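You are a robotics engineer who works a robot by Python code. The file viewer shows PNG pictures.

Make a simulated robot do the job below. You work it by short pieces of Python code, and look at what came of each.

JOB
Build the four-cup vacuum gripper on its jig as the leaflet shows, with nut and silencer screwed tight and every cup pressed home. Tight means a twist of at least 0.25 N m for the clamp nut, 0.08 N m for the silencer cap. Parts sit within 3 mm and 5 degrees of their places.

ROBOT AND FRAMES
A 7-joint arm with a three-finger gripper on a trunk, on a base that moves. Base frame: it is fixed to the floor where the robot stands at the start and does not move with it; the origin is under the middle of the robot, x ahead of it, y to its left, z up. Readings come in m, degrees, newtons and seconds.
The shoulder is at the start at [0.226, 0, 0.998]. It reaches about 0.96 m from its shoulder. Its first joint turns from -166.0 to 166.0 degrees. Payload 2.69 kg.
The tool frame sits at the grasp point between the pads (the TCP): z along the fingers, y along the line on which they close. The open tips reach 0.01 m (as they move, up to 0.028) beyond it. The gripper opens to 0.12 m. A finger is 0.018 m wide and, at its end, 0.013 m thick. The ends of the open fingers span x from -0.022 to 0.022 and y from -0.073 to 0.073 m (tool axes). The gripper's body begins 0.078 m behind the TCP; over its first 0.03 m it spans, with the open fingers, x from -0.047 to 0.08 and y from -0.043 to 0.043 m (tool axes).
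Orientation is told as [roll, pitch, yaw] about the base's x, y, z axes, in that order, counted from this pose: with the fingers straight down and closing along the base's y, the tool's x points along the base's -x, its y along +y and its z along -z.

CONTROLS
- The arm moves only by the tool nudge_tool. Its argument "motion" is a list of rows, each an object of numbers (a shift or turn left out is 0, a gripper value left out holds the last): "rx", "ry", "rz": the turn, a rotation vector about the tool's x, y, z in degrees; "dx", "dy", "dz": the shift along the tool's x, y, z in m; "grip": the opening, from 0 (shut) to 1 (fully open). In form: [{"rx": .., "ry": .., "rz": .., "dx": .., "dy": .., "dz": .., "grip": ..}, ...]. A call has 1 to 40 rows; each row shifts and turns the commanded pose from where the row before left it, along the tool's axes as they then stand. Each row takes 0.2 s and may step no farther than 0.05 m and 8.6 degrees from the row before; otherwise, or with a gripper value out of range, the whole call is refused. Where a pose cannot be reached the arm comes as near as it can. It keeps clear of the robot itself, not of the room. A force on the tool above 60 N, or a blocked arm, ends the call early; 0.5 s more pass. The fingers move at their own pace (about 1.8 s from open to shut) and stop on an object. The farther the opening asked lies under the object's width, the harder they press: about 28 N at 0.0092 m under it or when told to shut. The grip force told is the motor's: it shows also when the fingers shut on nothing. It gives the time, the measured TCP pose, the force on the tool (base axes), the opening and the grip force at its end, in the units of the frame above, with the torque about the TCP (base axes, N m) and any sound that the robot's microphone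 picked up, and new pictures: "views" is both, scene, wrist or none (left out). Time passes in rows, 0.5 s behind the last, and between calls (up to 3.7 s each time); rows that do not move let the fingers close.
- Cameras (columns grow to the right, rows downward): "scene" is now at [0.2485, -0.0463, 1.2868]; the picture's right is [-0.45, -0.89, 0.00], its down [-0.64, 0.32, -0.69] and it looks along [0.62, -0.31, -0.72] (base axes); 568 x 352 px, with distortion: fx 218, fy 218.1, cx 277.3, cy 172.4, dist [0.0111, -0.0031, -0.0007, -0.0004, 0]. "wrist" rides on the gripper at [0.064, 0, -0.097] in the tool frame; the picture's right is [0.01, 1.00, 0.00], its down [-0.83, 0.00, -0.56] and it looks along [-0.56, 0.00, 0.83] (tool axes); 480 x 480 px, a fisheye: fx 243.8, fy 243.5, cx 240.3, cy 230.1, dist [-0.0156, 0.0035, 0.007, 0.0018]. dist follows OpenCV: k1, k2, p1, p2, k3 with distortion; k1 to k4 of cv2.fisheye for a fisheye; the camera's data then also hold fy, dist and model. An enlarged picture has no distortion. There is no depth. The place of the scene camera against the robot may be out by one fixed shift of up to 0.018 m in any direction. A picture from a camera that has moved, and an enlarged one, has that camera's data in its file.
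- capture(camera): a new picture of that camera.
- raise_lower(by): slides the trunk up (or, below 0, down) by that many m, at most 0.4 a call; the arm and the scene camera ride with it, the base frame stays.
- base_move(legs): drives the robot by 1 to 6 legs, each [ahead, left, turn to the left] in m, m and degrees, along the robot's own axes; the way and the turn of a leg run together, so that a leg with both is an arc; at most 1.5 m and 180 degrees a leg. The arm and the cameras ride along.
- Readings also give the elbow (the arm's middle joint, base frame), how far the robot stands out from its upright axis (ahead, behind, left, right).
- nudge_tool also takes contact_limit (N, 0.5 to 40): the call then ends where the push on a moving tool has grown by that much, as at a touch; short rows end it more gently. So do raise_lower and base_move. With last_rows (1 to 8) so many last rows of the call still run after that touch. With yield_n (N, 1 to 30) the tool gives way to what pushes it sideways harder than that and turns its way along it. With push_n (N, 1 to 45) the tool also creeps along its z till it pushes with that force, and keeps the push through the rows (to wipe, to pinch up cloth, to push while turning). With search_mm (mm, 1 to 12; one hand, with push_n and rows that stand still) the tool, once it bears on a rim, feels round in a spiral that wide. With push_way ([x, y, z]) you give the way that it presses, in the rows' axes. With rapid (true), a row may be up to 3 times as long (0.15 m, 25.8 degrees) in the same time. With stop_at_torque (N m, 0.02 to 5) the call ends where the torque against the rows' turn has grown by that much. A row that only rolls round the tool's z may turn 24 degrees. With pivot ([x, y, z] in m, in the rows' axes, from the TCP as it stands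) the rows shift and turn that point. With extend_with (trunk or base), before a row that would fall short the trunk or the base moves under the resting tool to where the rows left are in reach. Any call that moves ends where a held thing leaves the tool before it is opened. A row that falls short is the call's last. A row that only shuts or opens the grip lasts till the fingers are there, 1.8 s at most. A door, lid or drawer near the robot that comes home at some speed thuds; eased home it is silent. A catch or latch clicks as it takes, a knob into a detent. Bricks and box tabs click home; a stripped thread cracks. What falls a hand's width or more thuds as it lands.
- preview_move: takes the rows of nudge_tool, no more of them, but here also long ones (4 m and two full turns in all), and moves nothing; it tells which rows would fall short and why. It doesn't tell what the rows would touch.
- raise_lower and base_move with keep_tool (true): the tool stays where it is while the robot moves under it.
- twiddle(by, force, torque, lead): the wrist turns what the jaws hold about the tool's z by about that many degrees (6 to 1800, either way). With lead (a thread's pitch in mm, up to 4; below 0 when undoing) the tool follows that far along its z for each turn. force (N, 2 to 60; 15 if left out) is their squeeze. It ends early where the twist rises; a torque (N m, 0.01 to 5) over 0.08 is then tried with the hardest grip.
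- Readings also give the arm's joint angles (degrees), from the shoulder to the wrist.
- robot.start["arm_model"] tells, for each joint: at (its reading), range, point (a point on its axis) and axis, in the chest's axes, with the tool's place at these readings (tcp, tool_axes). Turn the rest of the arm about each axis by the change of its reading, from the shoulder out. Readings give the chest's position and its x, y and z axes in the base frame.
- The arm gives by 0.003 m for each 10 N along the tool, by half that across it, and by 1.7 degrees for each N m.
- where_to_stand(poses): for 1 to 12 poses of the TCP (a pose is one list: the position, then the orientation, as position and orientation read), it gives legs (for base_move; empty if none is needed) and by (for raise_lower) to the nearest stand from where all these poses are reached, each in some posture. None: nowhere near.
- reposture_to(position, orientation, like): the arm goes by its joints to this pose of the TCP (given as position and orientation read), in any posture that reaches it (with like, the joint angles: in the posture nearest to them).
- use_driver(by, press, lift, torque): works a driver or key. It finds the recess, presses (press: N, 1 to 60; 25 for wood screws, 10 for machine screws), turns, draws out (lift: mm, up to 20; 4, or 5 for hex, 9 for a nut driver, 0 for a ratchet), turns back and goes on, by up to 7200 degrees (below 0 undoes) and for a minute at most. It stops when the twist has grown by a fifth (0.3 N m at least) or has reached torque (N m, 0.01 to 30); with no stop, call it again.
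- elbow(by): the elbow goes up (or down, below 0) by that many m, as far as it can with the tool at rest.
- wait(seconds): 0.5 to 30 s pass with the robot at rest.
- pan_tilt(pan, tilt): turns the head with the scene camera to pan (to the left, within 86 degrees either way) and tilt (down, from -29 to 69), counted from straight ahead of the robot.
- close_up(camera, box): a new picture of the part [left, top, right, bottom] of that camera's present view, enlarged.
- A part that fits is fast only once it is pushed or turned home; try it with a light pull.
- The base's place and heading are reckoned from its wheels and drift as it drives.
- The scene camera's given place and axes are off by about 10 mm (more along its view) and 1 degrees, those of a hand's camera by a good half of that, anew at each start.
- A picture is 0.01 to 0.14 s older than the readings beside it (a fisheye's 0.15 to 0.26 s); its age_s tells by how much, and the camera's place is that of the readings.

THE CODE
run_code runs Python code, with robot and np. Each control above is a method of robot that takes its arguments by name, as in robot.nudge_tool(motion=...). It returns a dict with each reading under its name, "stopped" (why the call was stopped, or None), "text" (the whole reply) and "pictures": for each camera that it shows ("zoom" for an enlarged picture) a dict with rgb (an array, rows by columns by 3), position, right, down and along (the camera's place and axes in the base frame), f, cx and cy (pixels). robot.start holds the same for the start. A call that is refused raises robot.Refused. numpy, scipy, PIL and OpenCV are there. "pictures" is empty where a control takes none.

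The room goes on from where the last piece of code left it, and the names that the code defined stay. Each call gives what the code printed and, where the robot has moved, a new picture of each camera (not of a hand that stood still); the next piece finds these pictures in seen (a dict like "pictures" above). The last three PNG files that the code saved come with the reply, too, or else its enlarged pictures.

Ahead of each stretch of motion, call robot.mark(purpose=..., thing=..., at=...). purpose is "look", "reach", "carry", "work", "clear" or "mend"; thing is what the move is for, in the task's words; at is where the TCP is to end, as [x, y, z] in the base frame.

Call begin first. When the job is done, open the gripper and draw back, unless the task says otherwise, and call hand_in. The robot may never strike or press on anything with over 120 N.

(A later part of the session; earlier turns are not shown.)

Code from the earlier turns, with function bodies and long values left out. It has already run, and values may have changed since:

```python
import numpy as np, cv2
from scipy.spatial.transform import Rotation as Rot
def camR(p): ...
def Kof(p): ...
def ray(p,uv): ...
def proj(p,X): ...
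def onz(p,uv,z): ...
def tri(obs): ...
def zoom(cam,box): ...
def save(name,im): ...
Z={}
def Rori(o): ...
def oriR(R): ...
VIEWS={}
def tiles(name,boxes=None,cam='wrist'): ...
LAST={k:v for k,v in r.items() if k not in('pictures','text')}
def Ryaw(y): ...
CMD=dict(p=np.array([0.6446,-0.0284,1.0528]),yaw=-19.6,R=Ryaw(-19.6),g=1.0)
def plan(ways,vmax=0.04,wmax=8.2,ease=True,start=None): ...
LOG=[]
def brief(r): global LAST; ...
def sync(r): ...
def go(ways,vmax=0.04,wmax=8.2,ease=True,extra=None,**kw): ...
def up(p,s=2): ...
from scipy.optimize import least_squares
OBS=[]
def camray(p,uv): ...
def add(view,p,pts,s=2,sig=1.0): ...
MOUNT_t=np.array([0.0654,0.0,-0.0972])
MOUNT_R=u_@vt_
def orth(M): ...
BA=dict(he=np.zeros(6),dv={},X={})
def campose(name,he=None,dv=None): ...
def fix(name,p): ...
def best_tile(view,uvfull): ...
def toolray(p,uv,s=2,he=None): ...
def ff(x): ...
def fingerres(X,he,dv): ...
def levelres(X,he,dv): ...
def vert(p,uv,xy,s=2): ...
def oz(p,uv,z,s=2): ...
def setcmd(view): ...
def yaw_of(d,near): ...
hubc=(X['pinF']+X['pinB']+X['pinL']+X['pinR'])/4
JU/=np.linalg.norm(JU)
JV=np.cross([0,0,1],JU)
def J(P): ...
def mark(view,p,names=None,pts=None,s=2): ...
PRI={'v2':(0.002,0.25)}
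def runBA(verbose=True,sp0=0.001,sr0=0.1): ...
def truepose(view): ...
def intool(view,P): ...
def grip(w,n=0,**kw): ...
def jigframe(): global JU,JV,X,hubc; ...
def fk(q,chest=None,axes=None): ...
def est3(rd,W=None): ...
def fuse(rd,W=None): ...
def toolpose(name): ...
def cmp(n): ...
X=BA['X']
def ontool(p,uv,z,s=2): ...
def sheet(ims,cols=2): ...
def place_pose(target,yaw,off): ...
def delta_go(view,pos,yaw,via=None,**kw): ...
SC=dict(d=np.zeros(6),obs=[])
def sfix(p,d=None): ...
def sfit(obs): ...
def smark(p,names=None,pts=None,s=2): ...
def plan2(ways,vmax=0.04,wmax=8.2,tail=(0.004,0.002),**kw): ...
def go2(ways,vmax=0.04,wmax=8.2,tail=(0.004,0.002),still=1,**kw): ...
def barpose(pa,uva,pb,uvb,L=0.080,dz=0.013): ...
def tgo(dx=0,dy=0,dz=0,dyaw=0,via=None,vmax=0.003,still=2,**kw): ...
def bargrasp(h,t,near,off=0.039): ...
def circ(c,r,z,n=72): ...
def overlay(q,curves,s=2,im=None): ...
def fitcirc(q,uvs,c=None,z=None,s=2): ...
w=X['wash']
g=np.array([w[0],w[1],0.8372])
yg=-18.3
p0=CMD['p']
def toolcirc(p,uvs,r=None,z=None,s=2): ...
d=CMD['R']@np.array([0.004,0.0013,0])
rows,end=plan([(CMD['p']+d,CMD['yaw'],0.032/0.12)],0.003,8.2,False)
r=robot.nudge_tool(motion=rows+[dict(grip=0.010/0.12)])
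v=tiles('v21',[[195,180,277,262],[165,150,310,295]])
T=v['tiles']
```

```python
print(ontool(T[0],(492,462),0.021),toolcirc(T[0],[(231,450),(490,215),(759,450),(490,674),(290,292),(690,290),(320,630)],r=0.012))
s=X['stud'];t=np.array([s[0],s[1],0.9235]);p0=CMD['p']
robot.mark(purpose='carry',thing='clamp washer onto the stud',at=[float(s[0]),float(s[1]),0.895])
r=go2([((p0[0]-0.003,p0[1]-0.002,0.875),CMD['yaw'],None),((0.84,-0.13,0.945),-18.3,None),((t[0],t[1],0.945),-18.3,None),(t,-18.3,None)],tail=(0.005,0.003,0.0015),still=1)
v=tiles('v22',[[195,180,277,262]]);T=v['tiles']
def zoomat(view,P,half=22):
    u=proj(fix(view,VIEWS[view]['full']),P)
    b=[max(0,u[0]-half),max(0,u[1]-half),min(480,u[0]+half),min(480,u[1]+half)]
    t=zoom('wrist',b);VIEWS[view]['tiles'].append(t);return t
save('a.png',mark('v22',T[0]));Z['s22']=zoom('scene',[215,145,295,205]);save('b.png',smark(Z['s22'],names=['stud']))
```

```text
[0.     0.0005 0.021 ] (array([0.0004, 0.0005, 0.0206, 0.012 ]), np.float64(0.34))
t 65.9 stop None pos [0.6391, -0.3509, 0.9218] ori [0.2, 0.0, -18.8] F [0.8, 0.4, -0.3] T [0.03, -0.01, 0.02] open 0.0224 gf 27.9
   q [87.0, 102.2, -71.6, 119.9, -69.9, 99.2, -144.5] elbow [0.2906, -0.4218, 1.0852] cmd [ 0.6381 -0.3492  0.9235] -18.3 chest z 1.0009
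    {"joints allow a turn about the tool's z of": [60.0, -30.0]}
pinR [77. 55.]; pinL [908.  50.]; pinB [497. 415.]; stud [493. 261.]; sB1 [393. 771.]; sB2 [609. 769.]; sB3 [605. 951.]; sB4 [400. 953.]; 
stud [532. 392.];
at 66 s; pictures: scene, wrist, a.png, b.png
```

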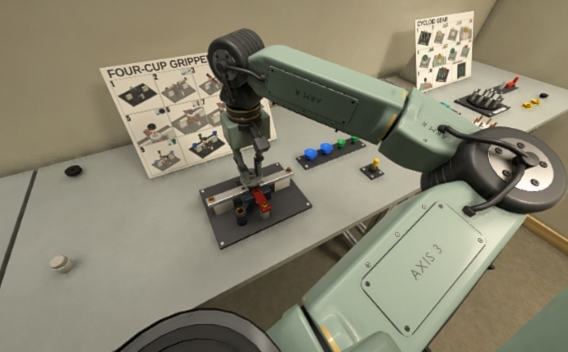

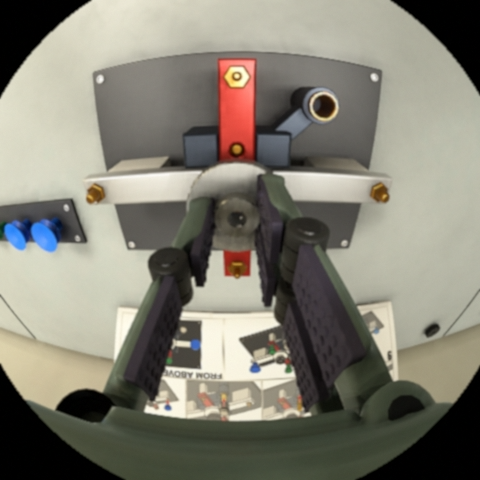

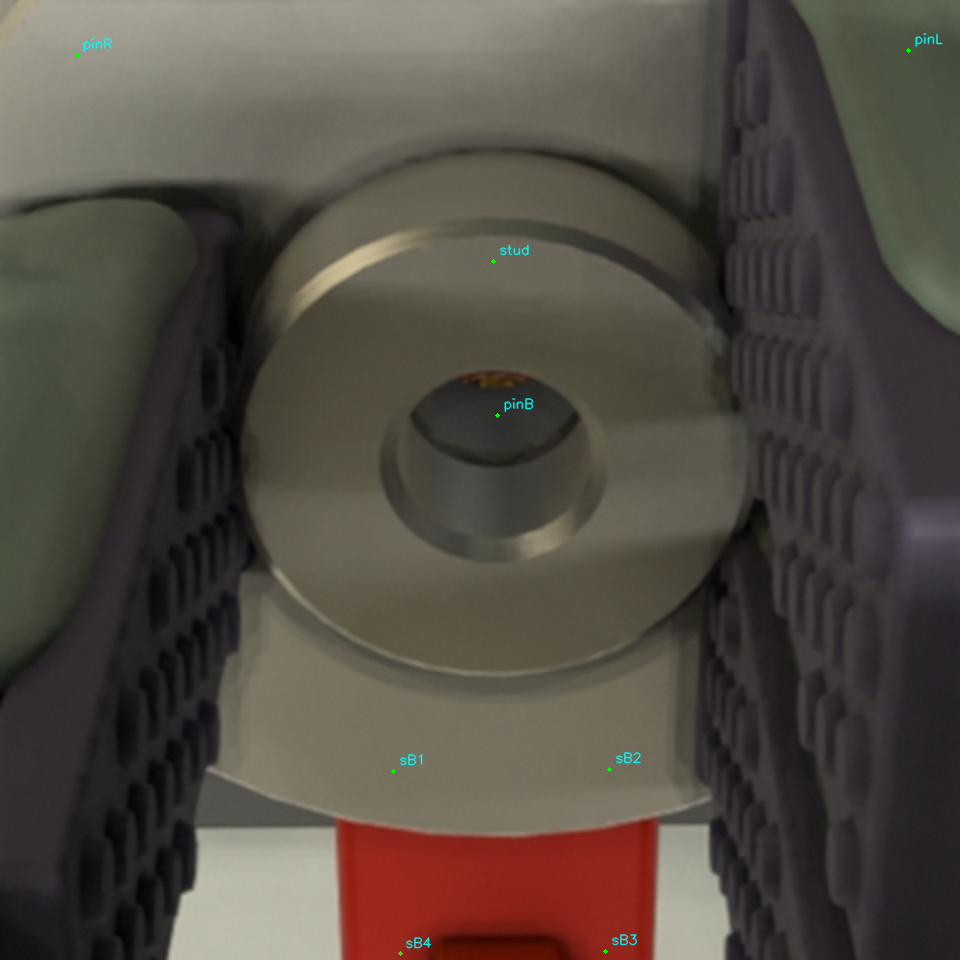

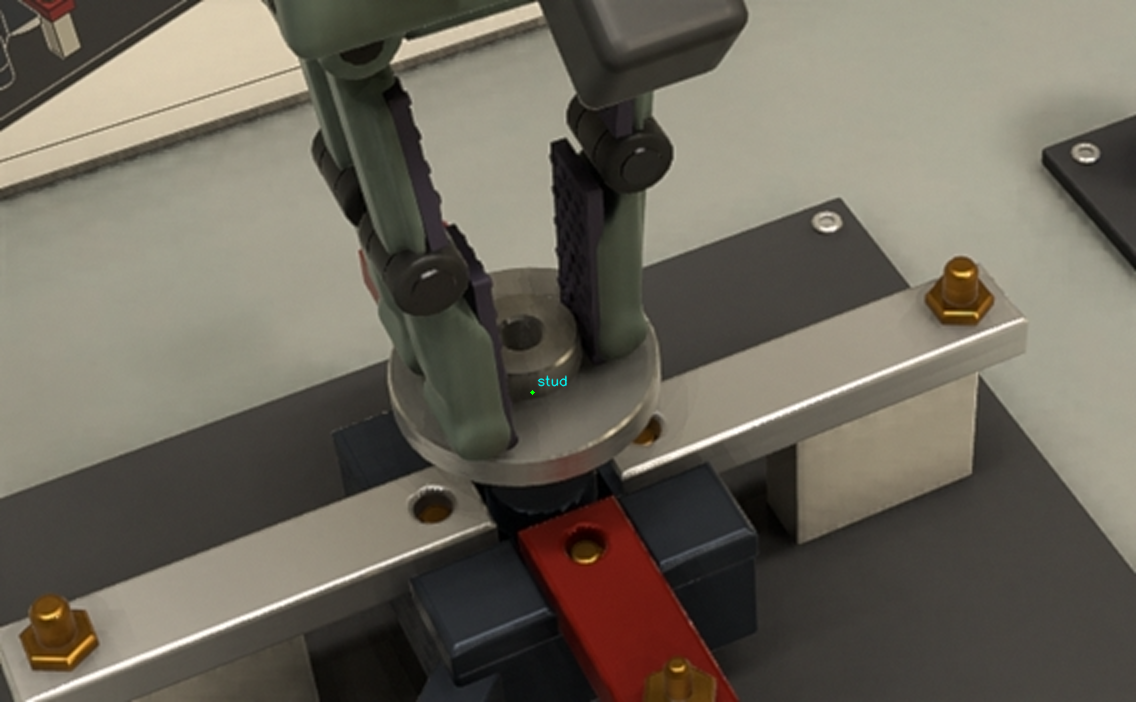

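```python
def auto_screw(t,u):
    g=cv2.GaussianBlur(cv2.cvtColor(t['rgb'],cv2.COLOR_RGB2GRAY),(0,0),1.0).astype(float)
    x,y=int(u[0]),int(u[1]);H=70
    w=g[max(0,y-H):y+H,max(0,x-H):x+H];base=np.percentile(w,30)
    m=(g>base+35).astype(np.uint8);m=cv2.morphologyEx(m,cv2.MORPH_CLOSE,np.ones((3,3)))
    n,lab,st,cen=cv2.connectedComponentsWithStats(m);best=None
    for i in range(1,n):
        if st[i,4]<120 or max(st[i,2],st[i,3])>130: continue
        d=np.linalg.norm(cen[i]-u)
        if d<60 and (best is None or st[i,4]>st[best,4]): best=i
    if best is None: return None
    c=max(cv2.findContours((lab==best).astype(np.uint8),cv2.RETR_EXTERNAL,cv2.CHAIN_APPROX_NONE)[0],key=len)
    M=cv2.moments(cv2.convexHull(c));return np.array([M['m10']/M['m00'],M['m01']/M['m00']])
PT={}
def look(view,items,half=20):
    """enlarge around predicted points; screws are found by themselves"""
    ims=[];PT[view]=PT.get(view,{})
    for k in items:
        P=items[k] if isinstance(items,dict) and items[k] is not None else BA['X'][k]
        u0=proj(fix(view,VIEWS[view]['full']),P)
        if not(4<u0[0]<476 and 4<u0[1]<420): print(k,'out');continue
        t=zoomat(view,P,half);PT[view][k]=t;u=proj(fix(view,t),P)
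        x0,y0=np.clip(np.round(u).astype(int)-160,0,160);im=t['rgb'][y0:y0+320,x0:x0+320].copy()
        cv2.circle(im,(int(round(u[0]-x0)),int(round(u[1]-y0))),2,(0,255,0),-1)
        if k.startswith('sc') or k.startswith('rk') or k.startswith('ysc'):
            a=auto_screw(t,u)
            if a is not None:
                add(view,t,{k:a},s=1);cv2.circle(im,(int(round(a[0]-x0)),int(round(a[1]-y0))),2,(255,0,0),-1)
        i=len(ims);t['sheet']=np.array([x0-(i%3)*320,y0-(i//3)*320])
        print(k,(u-t['sheet']).round(0),end='; ')
        cv2.putText(im,k,(4,16),0,0.55,(0,255,255),1,cv2.LINE_AA);ims.append(im)
    print();return sheet(ims,3)
def pick(view,sig=1.0,**pts):
    for k,uv in pts.items():
        t=PT[view][k];add(view,t,{k:np.array(uv)+t['sheet']},s=1,sig=sig)
def drop(view,*ks): OBS[:]=[o for o in OBS if not(o[0]==view and o[1] in ks)]
def Jp(u,v,z): return np.array([hubc[0],hubc[1],z])+u*JU+v*JV
ZB=0.8735
items=dict(scFL=None,scFR=None,scBL=None,scBR=None,pinF=None,barbF=Jp(-0.0704,0,ZB),barbB=Jp(0.0704,0,ZB),barbL=Jp(0,0.1043,ZB),barbR=Jp(0,-0.1043,ZB))
save('a.png',look('v22',items));t=zoomat('v22',X['tube'],28);PT['v22']['tube']=t;save('b.png',mark('v22',t))
```

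```text
scFL [160. 160.]; scFR [480. 160.]; scBL [800. 160.]; scBR [160. 480.]; pinF [480. 480.]; barbF [800. 480.]; barbB [160. 800.]; barbL [480. 800.]; barbR [800. 800.]; 
tube [432. 537.];
at 66 s; pictures: a.png, b.png
```

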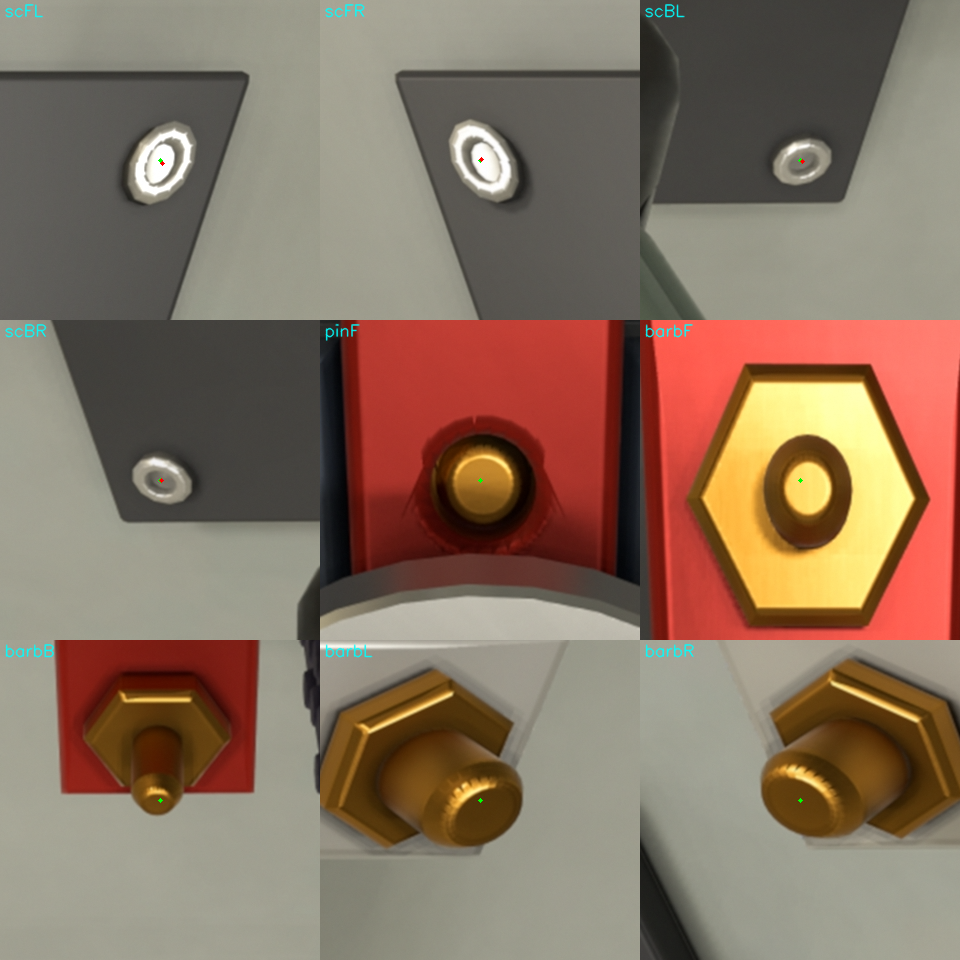

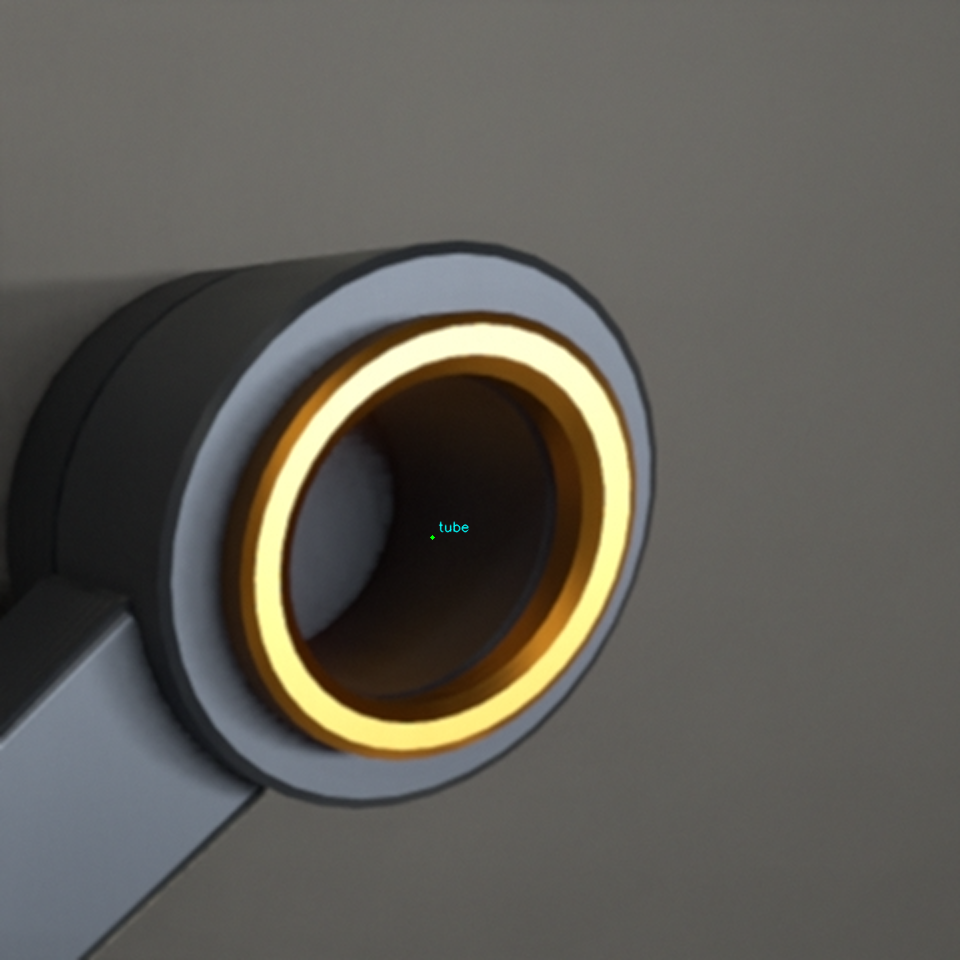

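```python
pick('v22',pinF=(483,484),barbF=(807,487),barbB=(156,802),barbL=(486,812),barbR=(799,805))
runBA(['barbL','barbR','stud','nut','tube'],sp0=0.0006,sr0=0.07);jigframe();cmp('v22')
print('stud',intool('v22',X['stud']),J(X['barbL']),J(X['barbR']),J(X['stud']))
p,R=truepose('v22');print('down in tool',R.T@[0,0,-1])
q=fix('v22',PT['v22']['tube'])
ring=[(255,580),(485,323),(630,490),(400,749),(320,405),(590,620),(290,690),(580,370)]
for z in (0.855,0.856): print(fitcirc(q,ring,z=z),fitcirc(q,[(281,580),(475,354),(603,490),(410,722),(340,420),(565,615)],z=z),fitcirc(q,[(158,590),(460,240),(657,460),(360,808),(250,350),(600,650)],z=z-0.005))
```

```text
rms 0.51 he mm [-1.38  1.19  9.93] +- [0.19 0.18 0.5 ] deg [-0.383  0.636  0.025] +- [0.036 0.042 0.058]
  v9 [-0.86 -0.64  3.68] [0.065 0.027 0.145]
  v10 [ 0.21 -0.03 -0.62] [-0.008  0.    -0.011]
  v11 [0.31 0.45 1.43] [ 0.036 -0.03   0.01 ]
  v15 [ 0.17  0.44 -0.11] [ 0.045 -0.025  0.001]
  v17 [-0.07 -0.61 -0.4 ] [ 0.003  0.002 -0.015]
  v18 [-0.18 -0.28  0.2 ] [-0.022  0.056 -0.003]
  v20 [0.26 0.06 0.31] [-0.001 -0.008  0.004]
  v22 [-0.21 -0.08 -0.11] [-0.027 -0.04   0.024]
  outliers []
   barbL [ 0.6716 -0.25    0.8738] [0.3 0.4 0.7]
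   barbR [ 0.6054 -0.4481  0.8742] [0.3 0.5 0.7]
   stud [ 0.6382 -0.3491  0.8842] [0.2 0.3 0.7]
   nut [ 1.097  -0.046   0.8161] [0.8 0.5 0.7]
   tube [ 0.6033 -0.2796  0.8551] [0.2 0.3 0.6]
v22 [ 0.6393 -0.3504  0.9219] [  0.16  -0.05 -18.66] (array([-0.2, -0.5, -0.1]), array([ 0.06,  0.03, -0.14])) (array([0.1, 0.4, 0.9]), array([0.04, 0.01, 0.07])) (array([ 0.8,  0. , -1.2]), array([-0.02,  0.1 , -0.1 ]))
stud [0.0015 0.0007 0.0377] [0.0008 0.1046 0.8738] [-0.     -0.1042  0.8742] [0.0001 0.     0.8842]
down in tool [ 0.0009 -0.0027  1.    ]
(array([ 0.855 ,  0.6034, -0.2795,  0.0094]), np.float64(0.0001642701014394586)) (array([ 0.855 ,  0.6034, -0.2795,  0.0081]), np.float64(0.000137871624645243)) (array([ 0.85  ,  0.6034, -0.2796,  0.013 ]), np.float64(0.00010275672337561707))
(array([ 0.856 ,  0.6033, -0.2798,  0.0094]), np.float64(0.0001632026908704766)) (array([ 0.856 ,  0.6032, -0.2798,  0.0081]), np.float64(0.00013697728559577613)) (array([ 0.851 ,  0.6033, -0.2799,  0.0129]), np.float64(0.00010210994108242506))
at 66 s; pictures: none, as the robot has not moved
```

```python
r=tgo(dx=0.0013,dy=0.0002,dz=0.029,via=0.04,vmax=0.003,contact_limit=7,still=1)
v=tiles('v23',[[195,180,277,262]]);T=v['tiles']
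save('a.png',mark('v23',T[0],names=['stud']));Z['s22']=zoom('scene',[215,145,295,205]);save('b.png',up(Z['s22']))
```

```text
t 68.5 stop stopped in row 11: the force on the tool changed by as much as was asked; the commanded pose now lies on the row's line, as far along as the tool got pos [0.6377, -0.3497, 0.8986] ori [0.1, 0.0, -18.8] F [-1.0, -1.3, -0.3] T [-0.07, -0.01, 0.03] open 0.0224 gf 27.9
   q [87.4, 100.5, -74.1, 121.8, -72.6, 97.6, -143.9] elbow [0.2896, -0.4206, 1.0735] cmd [ 0.637  -0.3486  0.8989] -18.3 chest z 1.0009
    {"joints allow a turn about the tool's z of": [90.0, -30.0], 'stopped in row 11': "the force on the tool changed by as much as was asked; the commanded pose now lies on the row's line, as far along as the tool got"}
   fused [ 0.6379 -0.3497  0.8989]
stud [487. 537.];
at 69 s; pictures: scene, wrist, a.png, b.png
```

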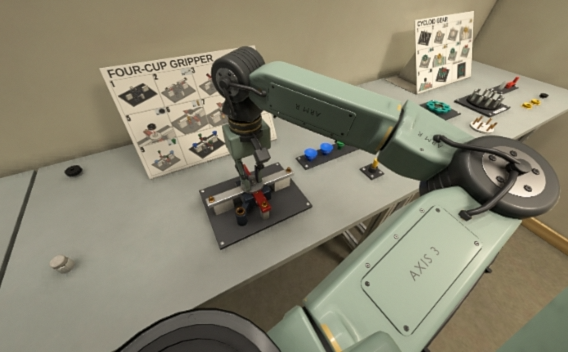

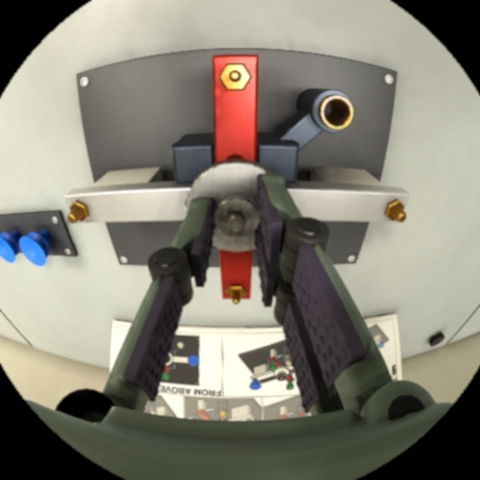

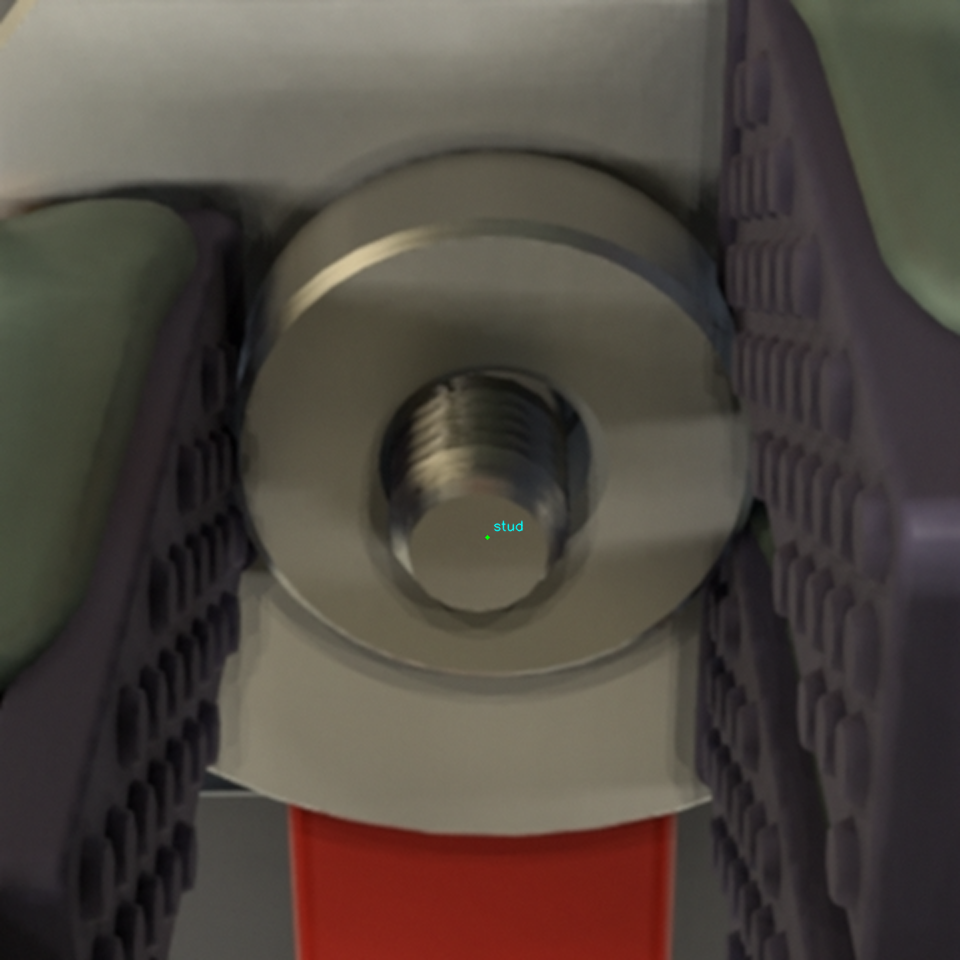

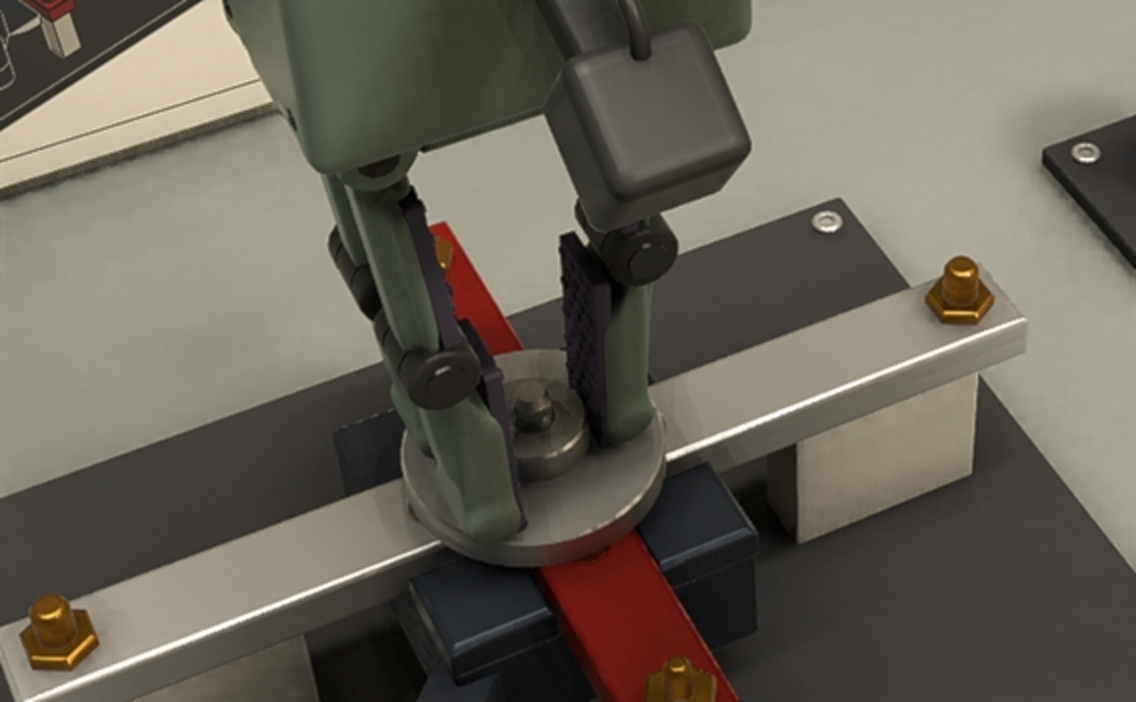

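```python
o,d=toolray(T[0],(481,549));print('stud top in tool if x=0',o+d*(0-o[0])/d[0])
Z['s23']=zoom('scene',[235,172,275,200]);p=Z['s23']
pz=Z['s22']
SC['obs']=[(pz,'scBR',(827,222)),(pz,'barbL',(48,606)),(pz,'barbR',(960,266)),(pz,'rk1',(1085,153)),(pz,'stud',(532,392))]
X['rk1']=X['rk1'];print(X['rk1'],BA['sd']['rk1'])
Z['s23b']=zoom('scene',[190,160,320,255]);save('c.png',smark(Z['s23b'],names=['scFL','scFR','scBL','scBR','tube','barbL','barbR','stud']))
q=sfix(p);s=X['stud']
save('a.png',overlay(q,[circ(s,0.028,0.861),circ(s,0.028,0.867),circ(s,0.012,0.875),circ(s,0.003,0.8842),circ(X['pinF'],0.0055,0.861)]));save('b.png',up(p))
```

```text
stud top in tool if x=0 [0.     0.0001 0.0136]
[ 0.6556 -0.5776  0.7909] [0.0032 0.0432 0.0359]
scFL [326. 611.]; scFR [960. 324.]; scBL [181. 228.]; scBR [732.  29.]; tube [459. 376.]; barbL [239. 272.]; barbR [817.  56.]; stud [544. 137.];
at 69 s; pictures: c.png, a.png, b.png
```

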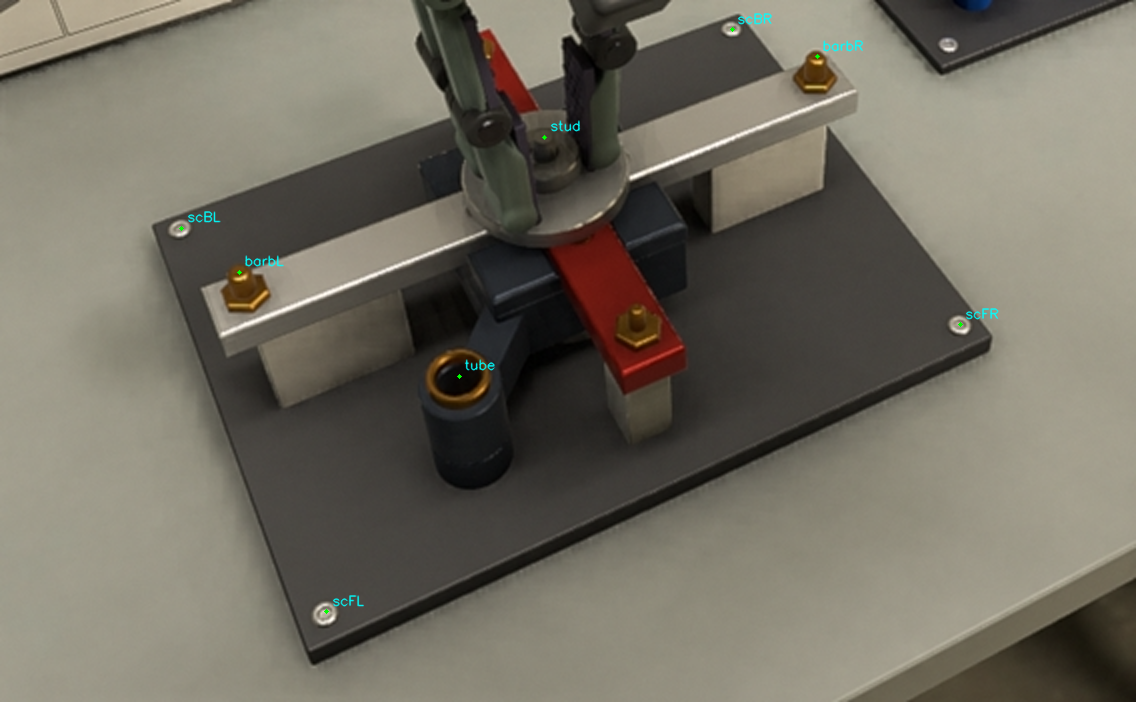

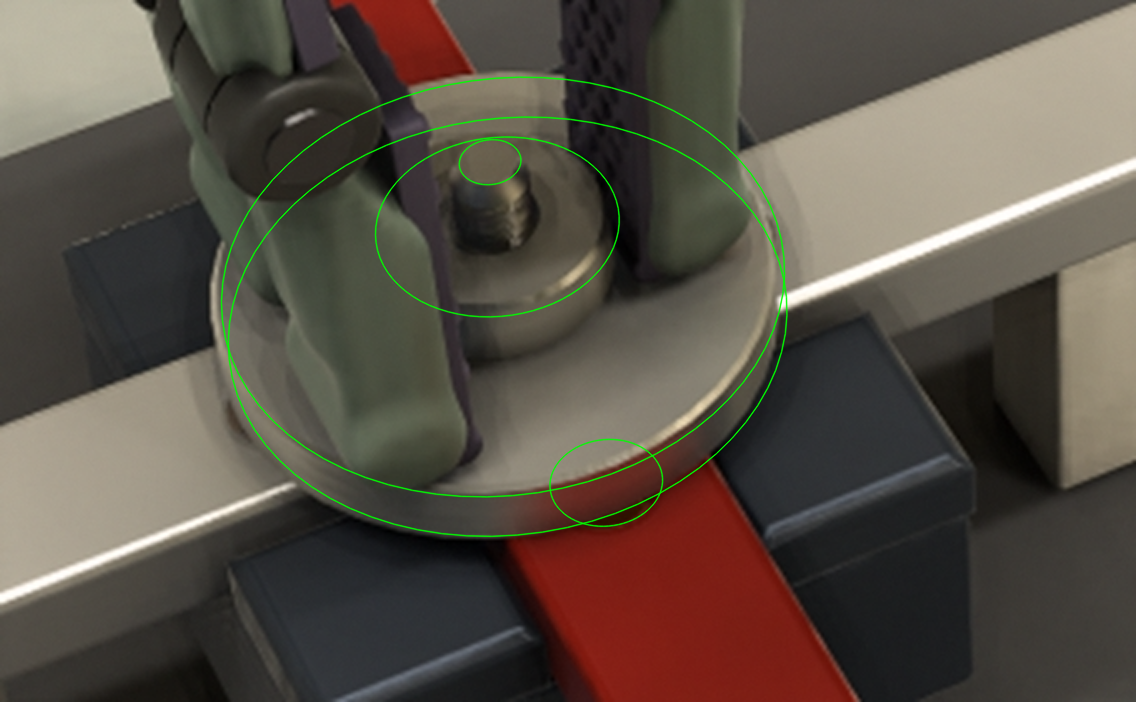

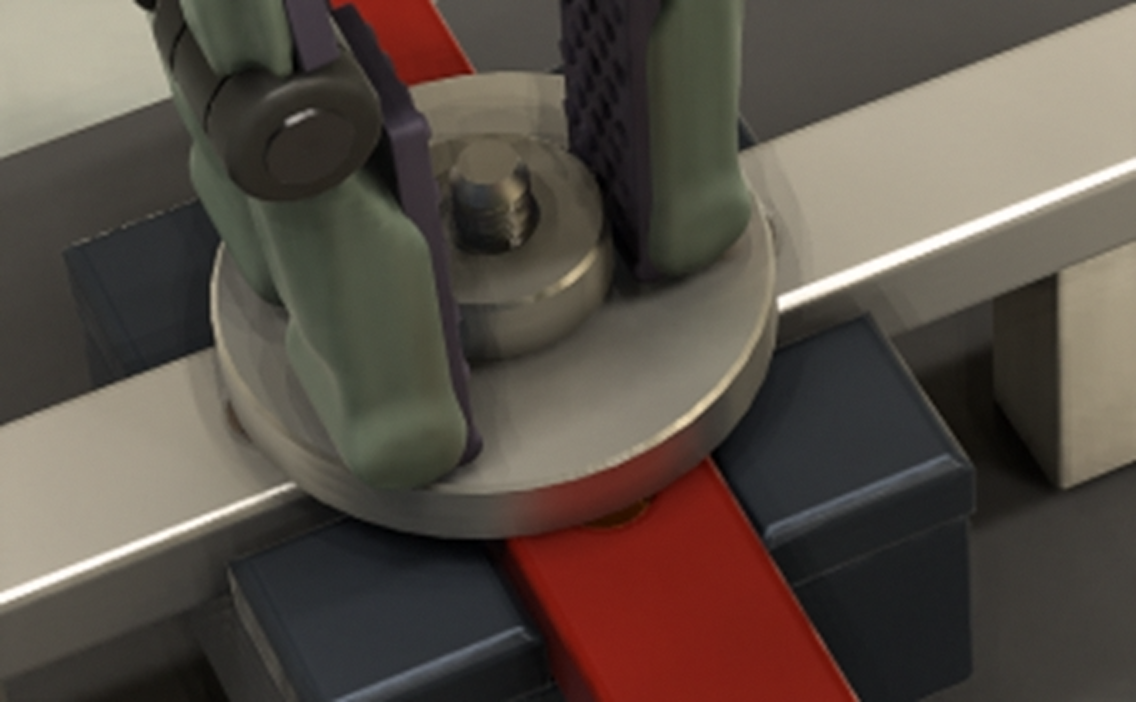

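```python
robot.mark(purpose='clear',thing='clamp washer',at=[0.638,-0.349,0.935])
r=grip(0.036)
p0=CMD['p']
r=go([((p0[0],p0[1],0.935),CMD['yaw'],0.058/0.12)],vmax=0.02)
before=dict(LAST)
Z['s24']=zoom('scene',[235,172,275,200]);s=X['stud']
save('a.png',overlay(sfix(Z['s24']),[circ(s,0.028,0.861),circ(s,0.028,0.867),circ(s,0.012,0.875),circ(s,0.003,0.8842)]))
robot.mark(purpose='reach',thing='clamp nut',at=[1.097,-0.046,0.8335])
r=robot.base_move(legs=[[0.05,0,0]]);brief(r);print(r['text'])
```

```text
t 69.3 stop None pos [0.6377, -0.3495, 0.8989] ori [0.1, 0.0, -18.8] F [1.1, 0.7, 0.6] T [0.01, 0.01, -0.01] open 0.035 gf 0.1
   q [87.4, 100.5, -74.1, 121.8, -72.5, 97.6, -143.9] elbow [0.2896, -0.4206, 1.0735] cmd [ 0.637  -0.3486  0.8989] -18.3 chest z 1.001
    {'mean force': [0.18, -0.03, 0.37], "joints allow a turn about the tool's z of": [90.0, -30.0]}
t 70.6 stop None pos [0.6376, -0.3488, 0.9338] ori [0.1, 0.0, -18.8] F [-0.1, 0.8, 0.3] T [-0.04, -0.02, 0.03] open 0.0583 gf 0.2
   q [86.9, 102.9, -70.0, 119.4, -68.6, 100.4, -144.3] elbow [0.2919, -0.4196, 1.0929] cmd [ 0.637  -0.3486  0.935 ] -18.3 chest z 1.001
    {"joints allow a turn about the tool's z of": [60.0, -30.0]}
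t 71.7 stop None pos [0.6863, -0.3663, 0.9361] ori [0.1, 0.0, -18.8] F [-0.4, -0.5, -0.1] T [-0.01, -0.03, -0.02] open 0.0583 gf 0.1
   q [86.9, 102.9, -70.0, 119.4, -68.6, 100.4, -144.3] elbow [0.3392, -0.4406, 1.0905] cmd [ 0.637  -0.3486  0.935 ] -18.3 chest z 0.9999
clock: 71.7
position: [0.6863, -0.3663, 0.9361]
orientation: [0.1, 0.0, -18.8]
ft_force: [-0.4, -0.5, -0.1]
ft_torque: [-0.01, -0.03, -0.02]
opening: 0.0583
grip_force: 0.1
joint angles: [86.9, 102.9, -70.0, 119.4, -68.6, 100.4, -144.3]
elbow: [0.3392, -0.4406, 1.0905]
trunk travel left (down, up): [-0.577, 0.036]
robot x, y, heading: [0.194, -0.0201, -19.8]
stands out: [0.63, 0.306, 0.306, 0.419]
chest position: [0.3133, -0.0605, 0.9999]
chest axes: [[0.9418, -0.3361, -0.0003], [0.3361, 0.9418, 0.0], [0.0003, -0.0001, 1.0]]
head pan, tilt: [-26.6, 46.0]
at 72 s; pictures: scene, wrist, a.png
```

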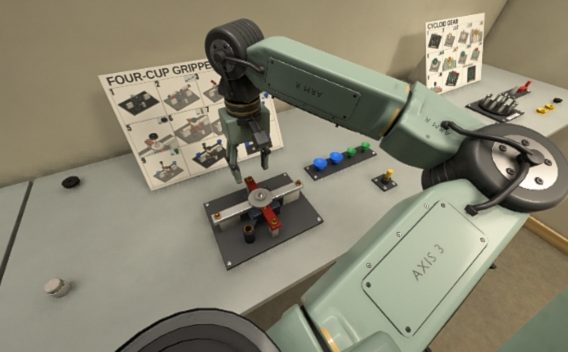

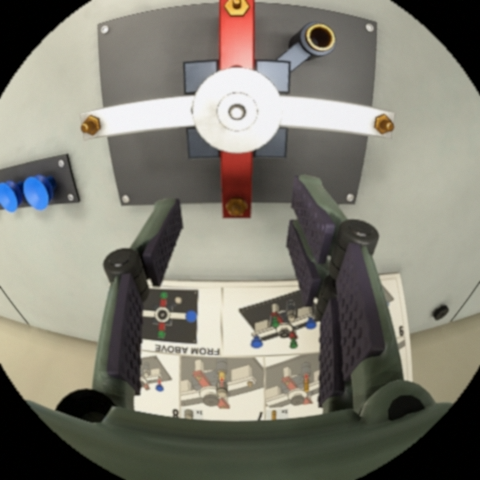

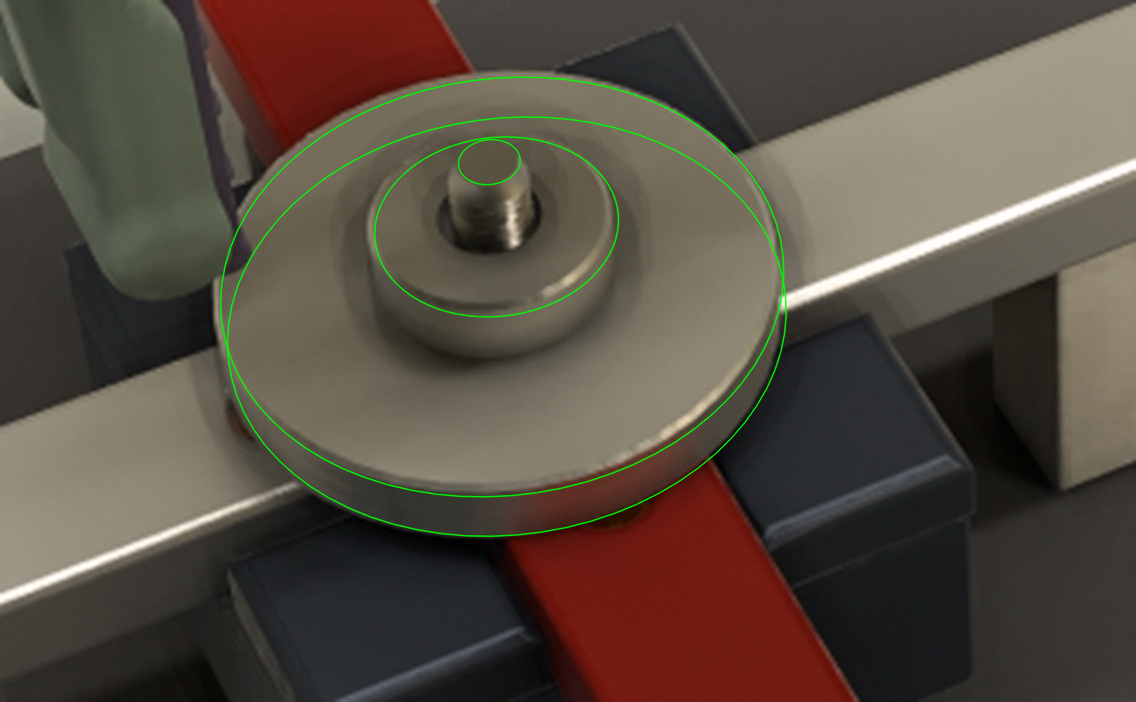

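```python
for n in VIEWS: VIEWS[n]['rd'].setdefault('sess',0)
SESS={0:dict(xy=np.array([0.2652,-0.0435]),ax=[[0.9419,-0.336,0],[0.336,0.9419,0],[0,0,1]],C=np.zeros(3)),
      1:dict(xy=np.array([0.3133,-0.0605]),ax=[[0.9418,-0.3361,0],[0.3361,0.9418,0],[0,0,1]],C=np.zeros(3))}
CUR=1;PIV=np.array([0.638,-0.349,0])
def est3(rd,W=None):
    s=SESS[rd.get('sess',CUR)]
    out=[(np.array(rd['position']),Rori(rd['orientation']))]
    P,Rt,_=fk(rd['joint angles'],np.r_[s['xy'],rd['chest position'][2]],s['ax']);out.append((P,Rt))
    if W is not None:
        R=orth(camR(W))@MOUNT_R.T;out.append((W['position']-R@MOUNT_t,R))
    Rz=Rot.from_euler('z',s['C'][2]).as_matrix()
    return [(PIV+Rz@(p-PIV)+np.r_[s['C'][:2],0],Rz@R) for p,R in out]
v=tiles('v25',[]);PRI['v25']=(0.006,0.5)
items=dict(scFL=None,scFR=None,scBL=None,scBR=None,stud=None,barbF=Jp(-0.0704,0,ZB),barbB=Jp(0.0704,0,ZB),barbL=None,barbR=None)
save('a.png',look('v25',items))
```

```text
scFL [160. 160.]; scFR [480. 160.]; scBL [800. 160.]; scBR [160. 480.]; stud [480. 480.]; barbF out
barbB [800. 480.]; barbL [160. 800.]; barbR [480. 800.];
at 72 s; pictures: a.png
```

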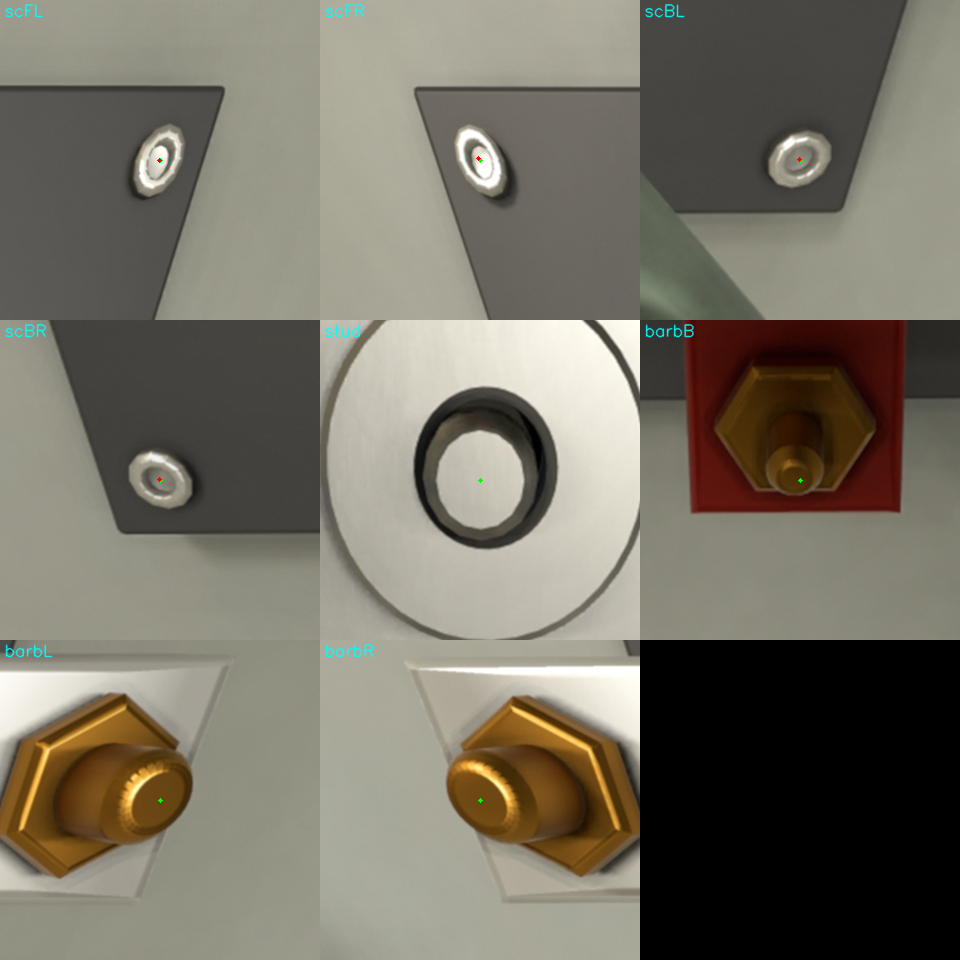

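```python
pick('v25',stud=(480,480),barbB=(795,478),barbL=(159,800),barbR=(478,797))
runBA(['nut','barbB'],sp0=0.0006,sr0=0.07);jigframe();cmp('v25')
CMD['p']=CMD['p']+np.array([0.0481,-0.017,0]);print(CMD['p'],truepose('v25')[0])
CMD['p']=CMD['p']+0.5*(truepose('v25')[0]-CMD['p']);CMD['yaw']=-18.55;CMD['R']=Rori([0.08,0,-18.55])
n=X['nut'];g=np.array([n[0],n[1],0.848]);yg=-18.5
p0=CMD['p']
r=go2([((0.84,-0.13,0.925),yg,None),((0.99,-0.055,0.90),yg,None),((g[0]-0.008,g[1],0.872),yg,None),(g,yg,None)],tail=(0.005,0.002),still=2)
v=tiles('v26',[[180,150,295,265]]);T=v['tiles']
save('a.png',mark('v26',T[0]))
```

```text
rms 0.51 he mm [-1.38  1.2   9.93] +- [0.19 0.18 0.5 ] deg [-0.38   0.637  0.026] +- [0.036 0.041 0.058]
  v10 [ 0.21 -0.02 -0.62] [-0.008  0.    -0.01 ]
  v11 [0.31 0.44 1.43] [ 0.039 -0.027  0.014]
  v15 [ 0.16  0.44 -0.12] [ 0.042 -0.027 -0.005]
  v17 [-0.07 -0.6  -0.4 ] [ 0.003  0.002 -0.015]
  v18 [-0.19 -0.29  0.2 ] [-0.017  0.055 -0.006]
  v20 [0.26 0.06 0.32] [-0.001 -0.009  0.004]
  v22 [-0.22 -0.05 -0.12] [-0.036 -0.043  0.027]
  v25 [-0.03 -0.09  0.05] [ 0.059 -0.072  0.014]
  outliers []
   nut [ 1.097  -0.046   0.8161] [0.8 0.5 0.7]
   barbB [ 0.7045 -0.3717  0.8737] [0.4 0.3 0.8]
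v25 [ 0.686  -0.3658  0.9347] [  0.11  -0.05 -18.67] (array([ 0.3, -0.5,  1.4]), array([ 0.  ,  0.05, -0.13])) (array([ 0. ,  0.7, -0.3]), array([-0.04,  0.07,  0.09])) (array([-0.3, -0.5, -1. ]), array([-0.16,  0.09, -0.1 ]))
[ 0.6851 -0.3656  0.935 ] [ 0.686  -0.3658  0.9347]
t 76.0 stop None pos [1.0992, -0.0479, 0.8461] ori [0.1, 0.0, -18.8] F [-0.2, -0.4, -0.2] T [0.0, 0.03, -0.02] open 0.0583 gf 0.1
   q [-2.5, 100.0, -96.7, 42.0, -78.4, 92.9, -136.7] elbow [0.7569, -0.1646, 1.0577] cmd [ 1.097 -0.046  0.848] -18.5 chest z 0.9992
    {'mean force': [0.27, 0.18, -0.13], "joints allow a turn about the tool's z of": [310.0, -30.0]}
nut [482. 483.];
at 76 s; pictures: scene, wrist, a.png
```

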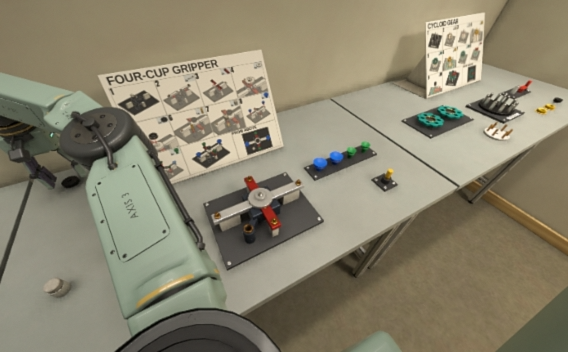

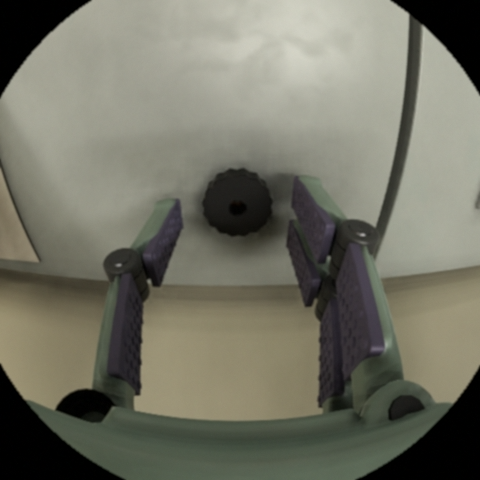

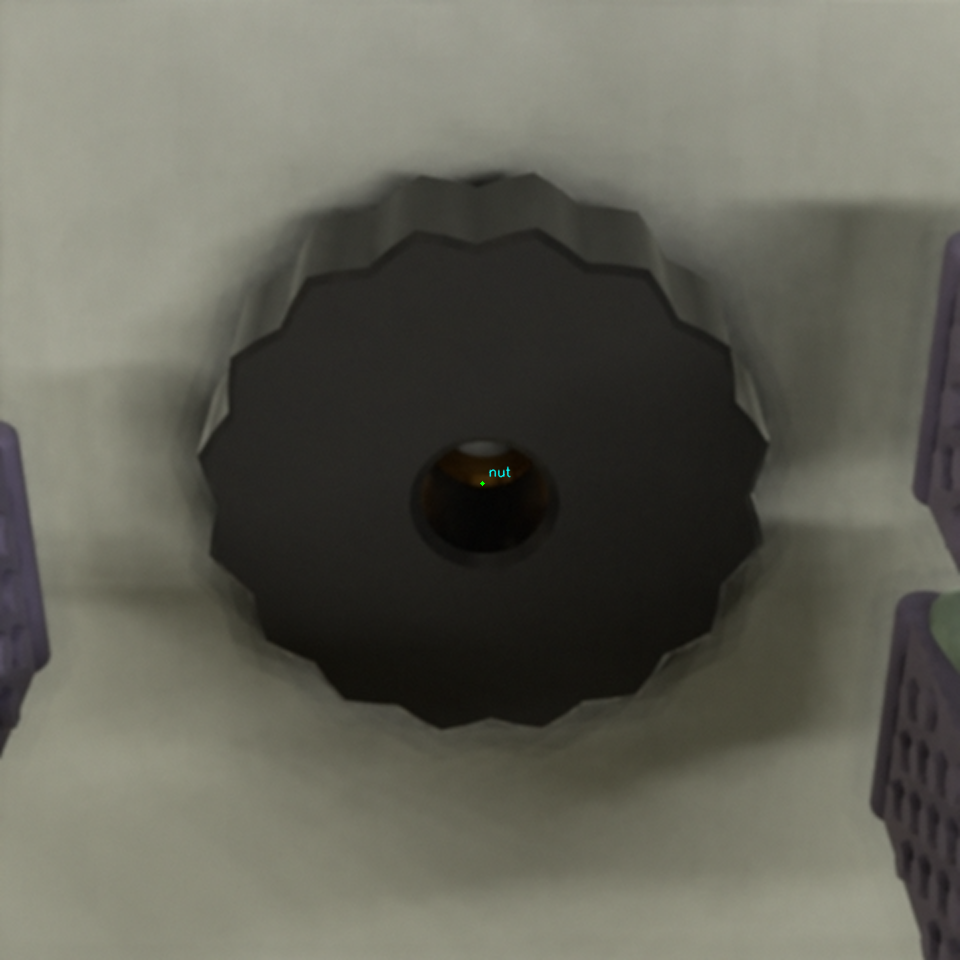

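```python
kn=[(415,231),(540,227),(650,269),(730,347),(769,443),(763,543),(712,631),(635,694),(541,727),(441,729),(345,697),(266,639),(210,552),(199,456),(231,358),(306,277)]
c,e=toolcirc(T[0],kn,r=0.020);print(c,e,intool('v26',X['nut']),ontool(T[0],(484,502),c[2]-0.0005))
dz=c[2]-0.0005-0.0170
r=tgo(dx=c[0],dy=c[1],dz=dz,via=0.3,vmax=0.005,contact_limit=5,still=0)
if not r['stopped']:
    r=grip(0.026)
    v=tiles('v27',[[180,160,295,275]]);T=v['tiles']
    save('a.png',mark('v27',T[0]))
```

```text
[0.0008 0.001  0.032  0.02  ] 0.14 [0.0024 0.0008 0.0311] [0.0007 0.0009 0.0315]
t 77.0 stop None pos [1.0975, -0.0469, 0.8327] ori [0.1, 0.0, -18.8] F [0.9, -0.1, 0.2] T [0.03, 0.01, 0.04] open 0.0583 gf 0.2
   q [-1.7, 98.9, -97.0, 44.0, -78.8, 91.5, -135.7] elbow [0.7594, -0.1721, 1.0494] cmd [ 1.0966 -0.0448  0.8335] -18.5 chest z 0.9992
    {"joints allow a turn about the tool's z of": [310.0, -30.0]}
   fused [ 1.097  -0.0462  0.8323]
t 78.0 stop None pos [1.0975, -0.0468, 0.8326] ori [0.0, 0.0, -18.7] F [-0.3, 1.2, 0.1] T [0.03, 0.05, -0.02] open 0.0392 gf 27.5
   q [-1.7, 98.9, -97.0, 44.0, -78.8, 91.5, -135.7] elbow [0.7594, -0.1721, 1.0494] cmd [ 1.0966 -0.0448  0.8335] -18.5 chest z 0.9992
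    {'mean force': [0.1, -0.02, -0.07], "joints allow a turn about the tool's z of": [310.0, -30.0]}
nut [474. 540.];
at 78 s; pictures: scene, wrist, a.png
```

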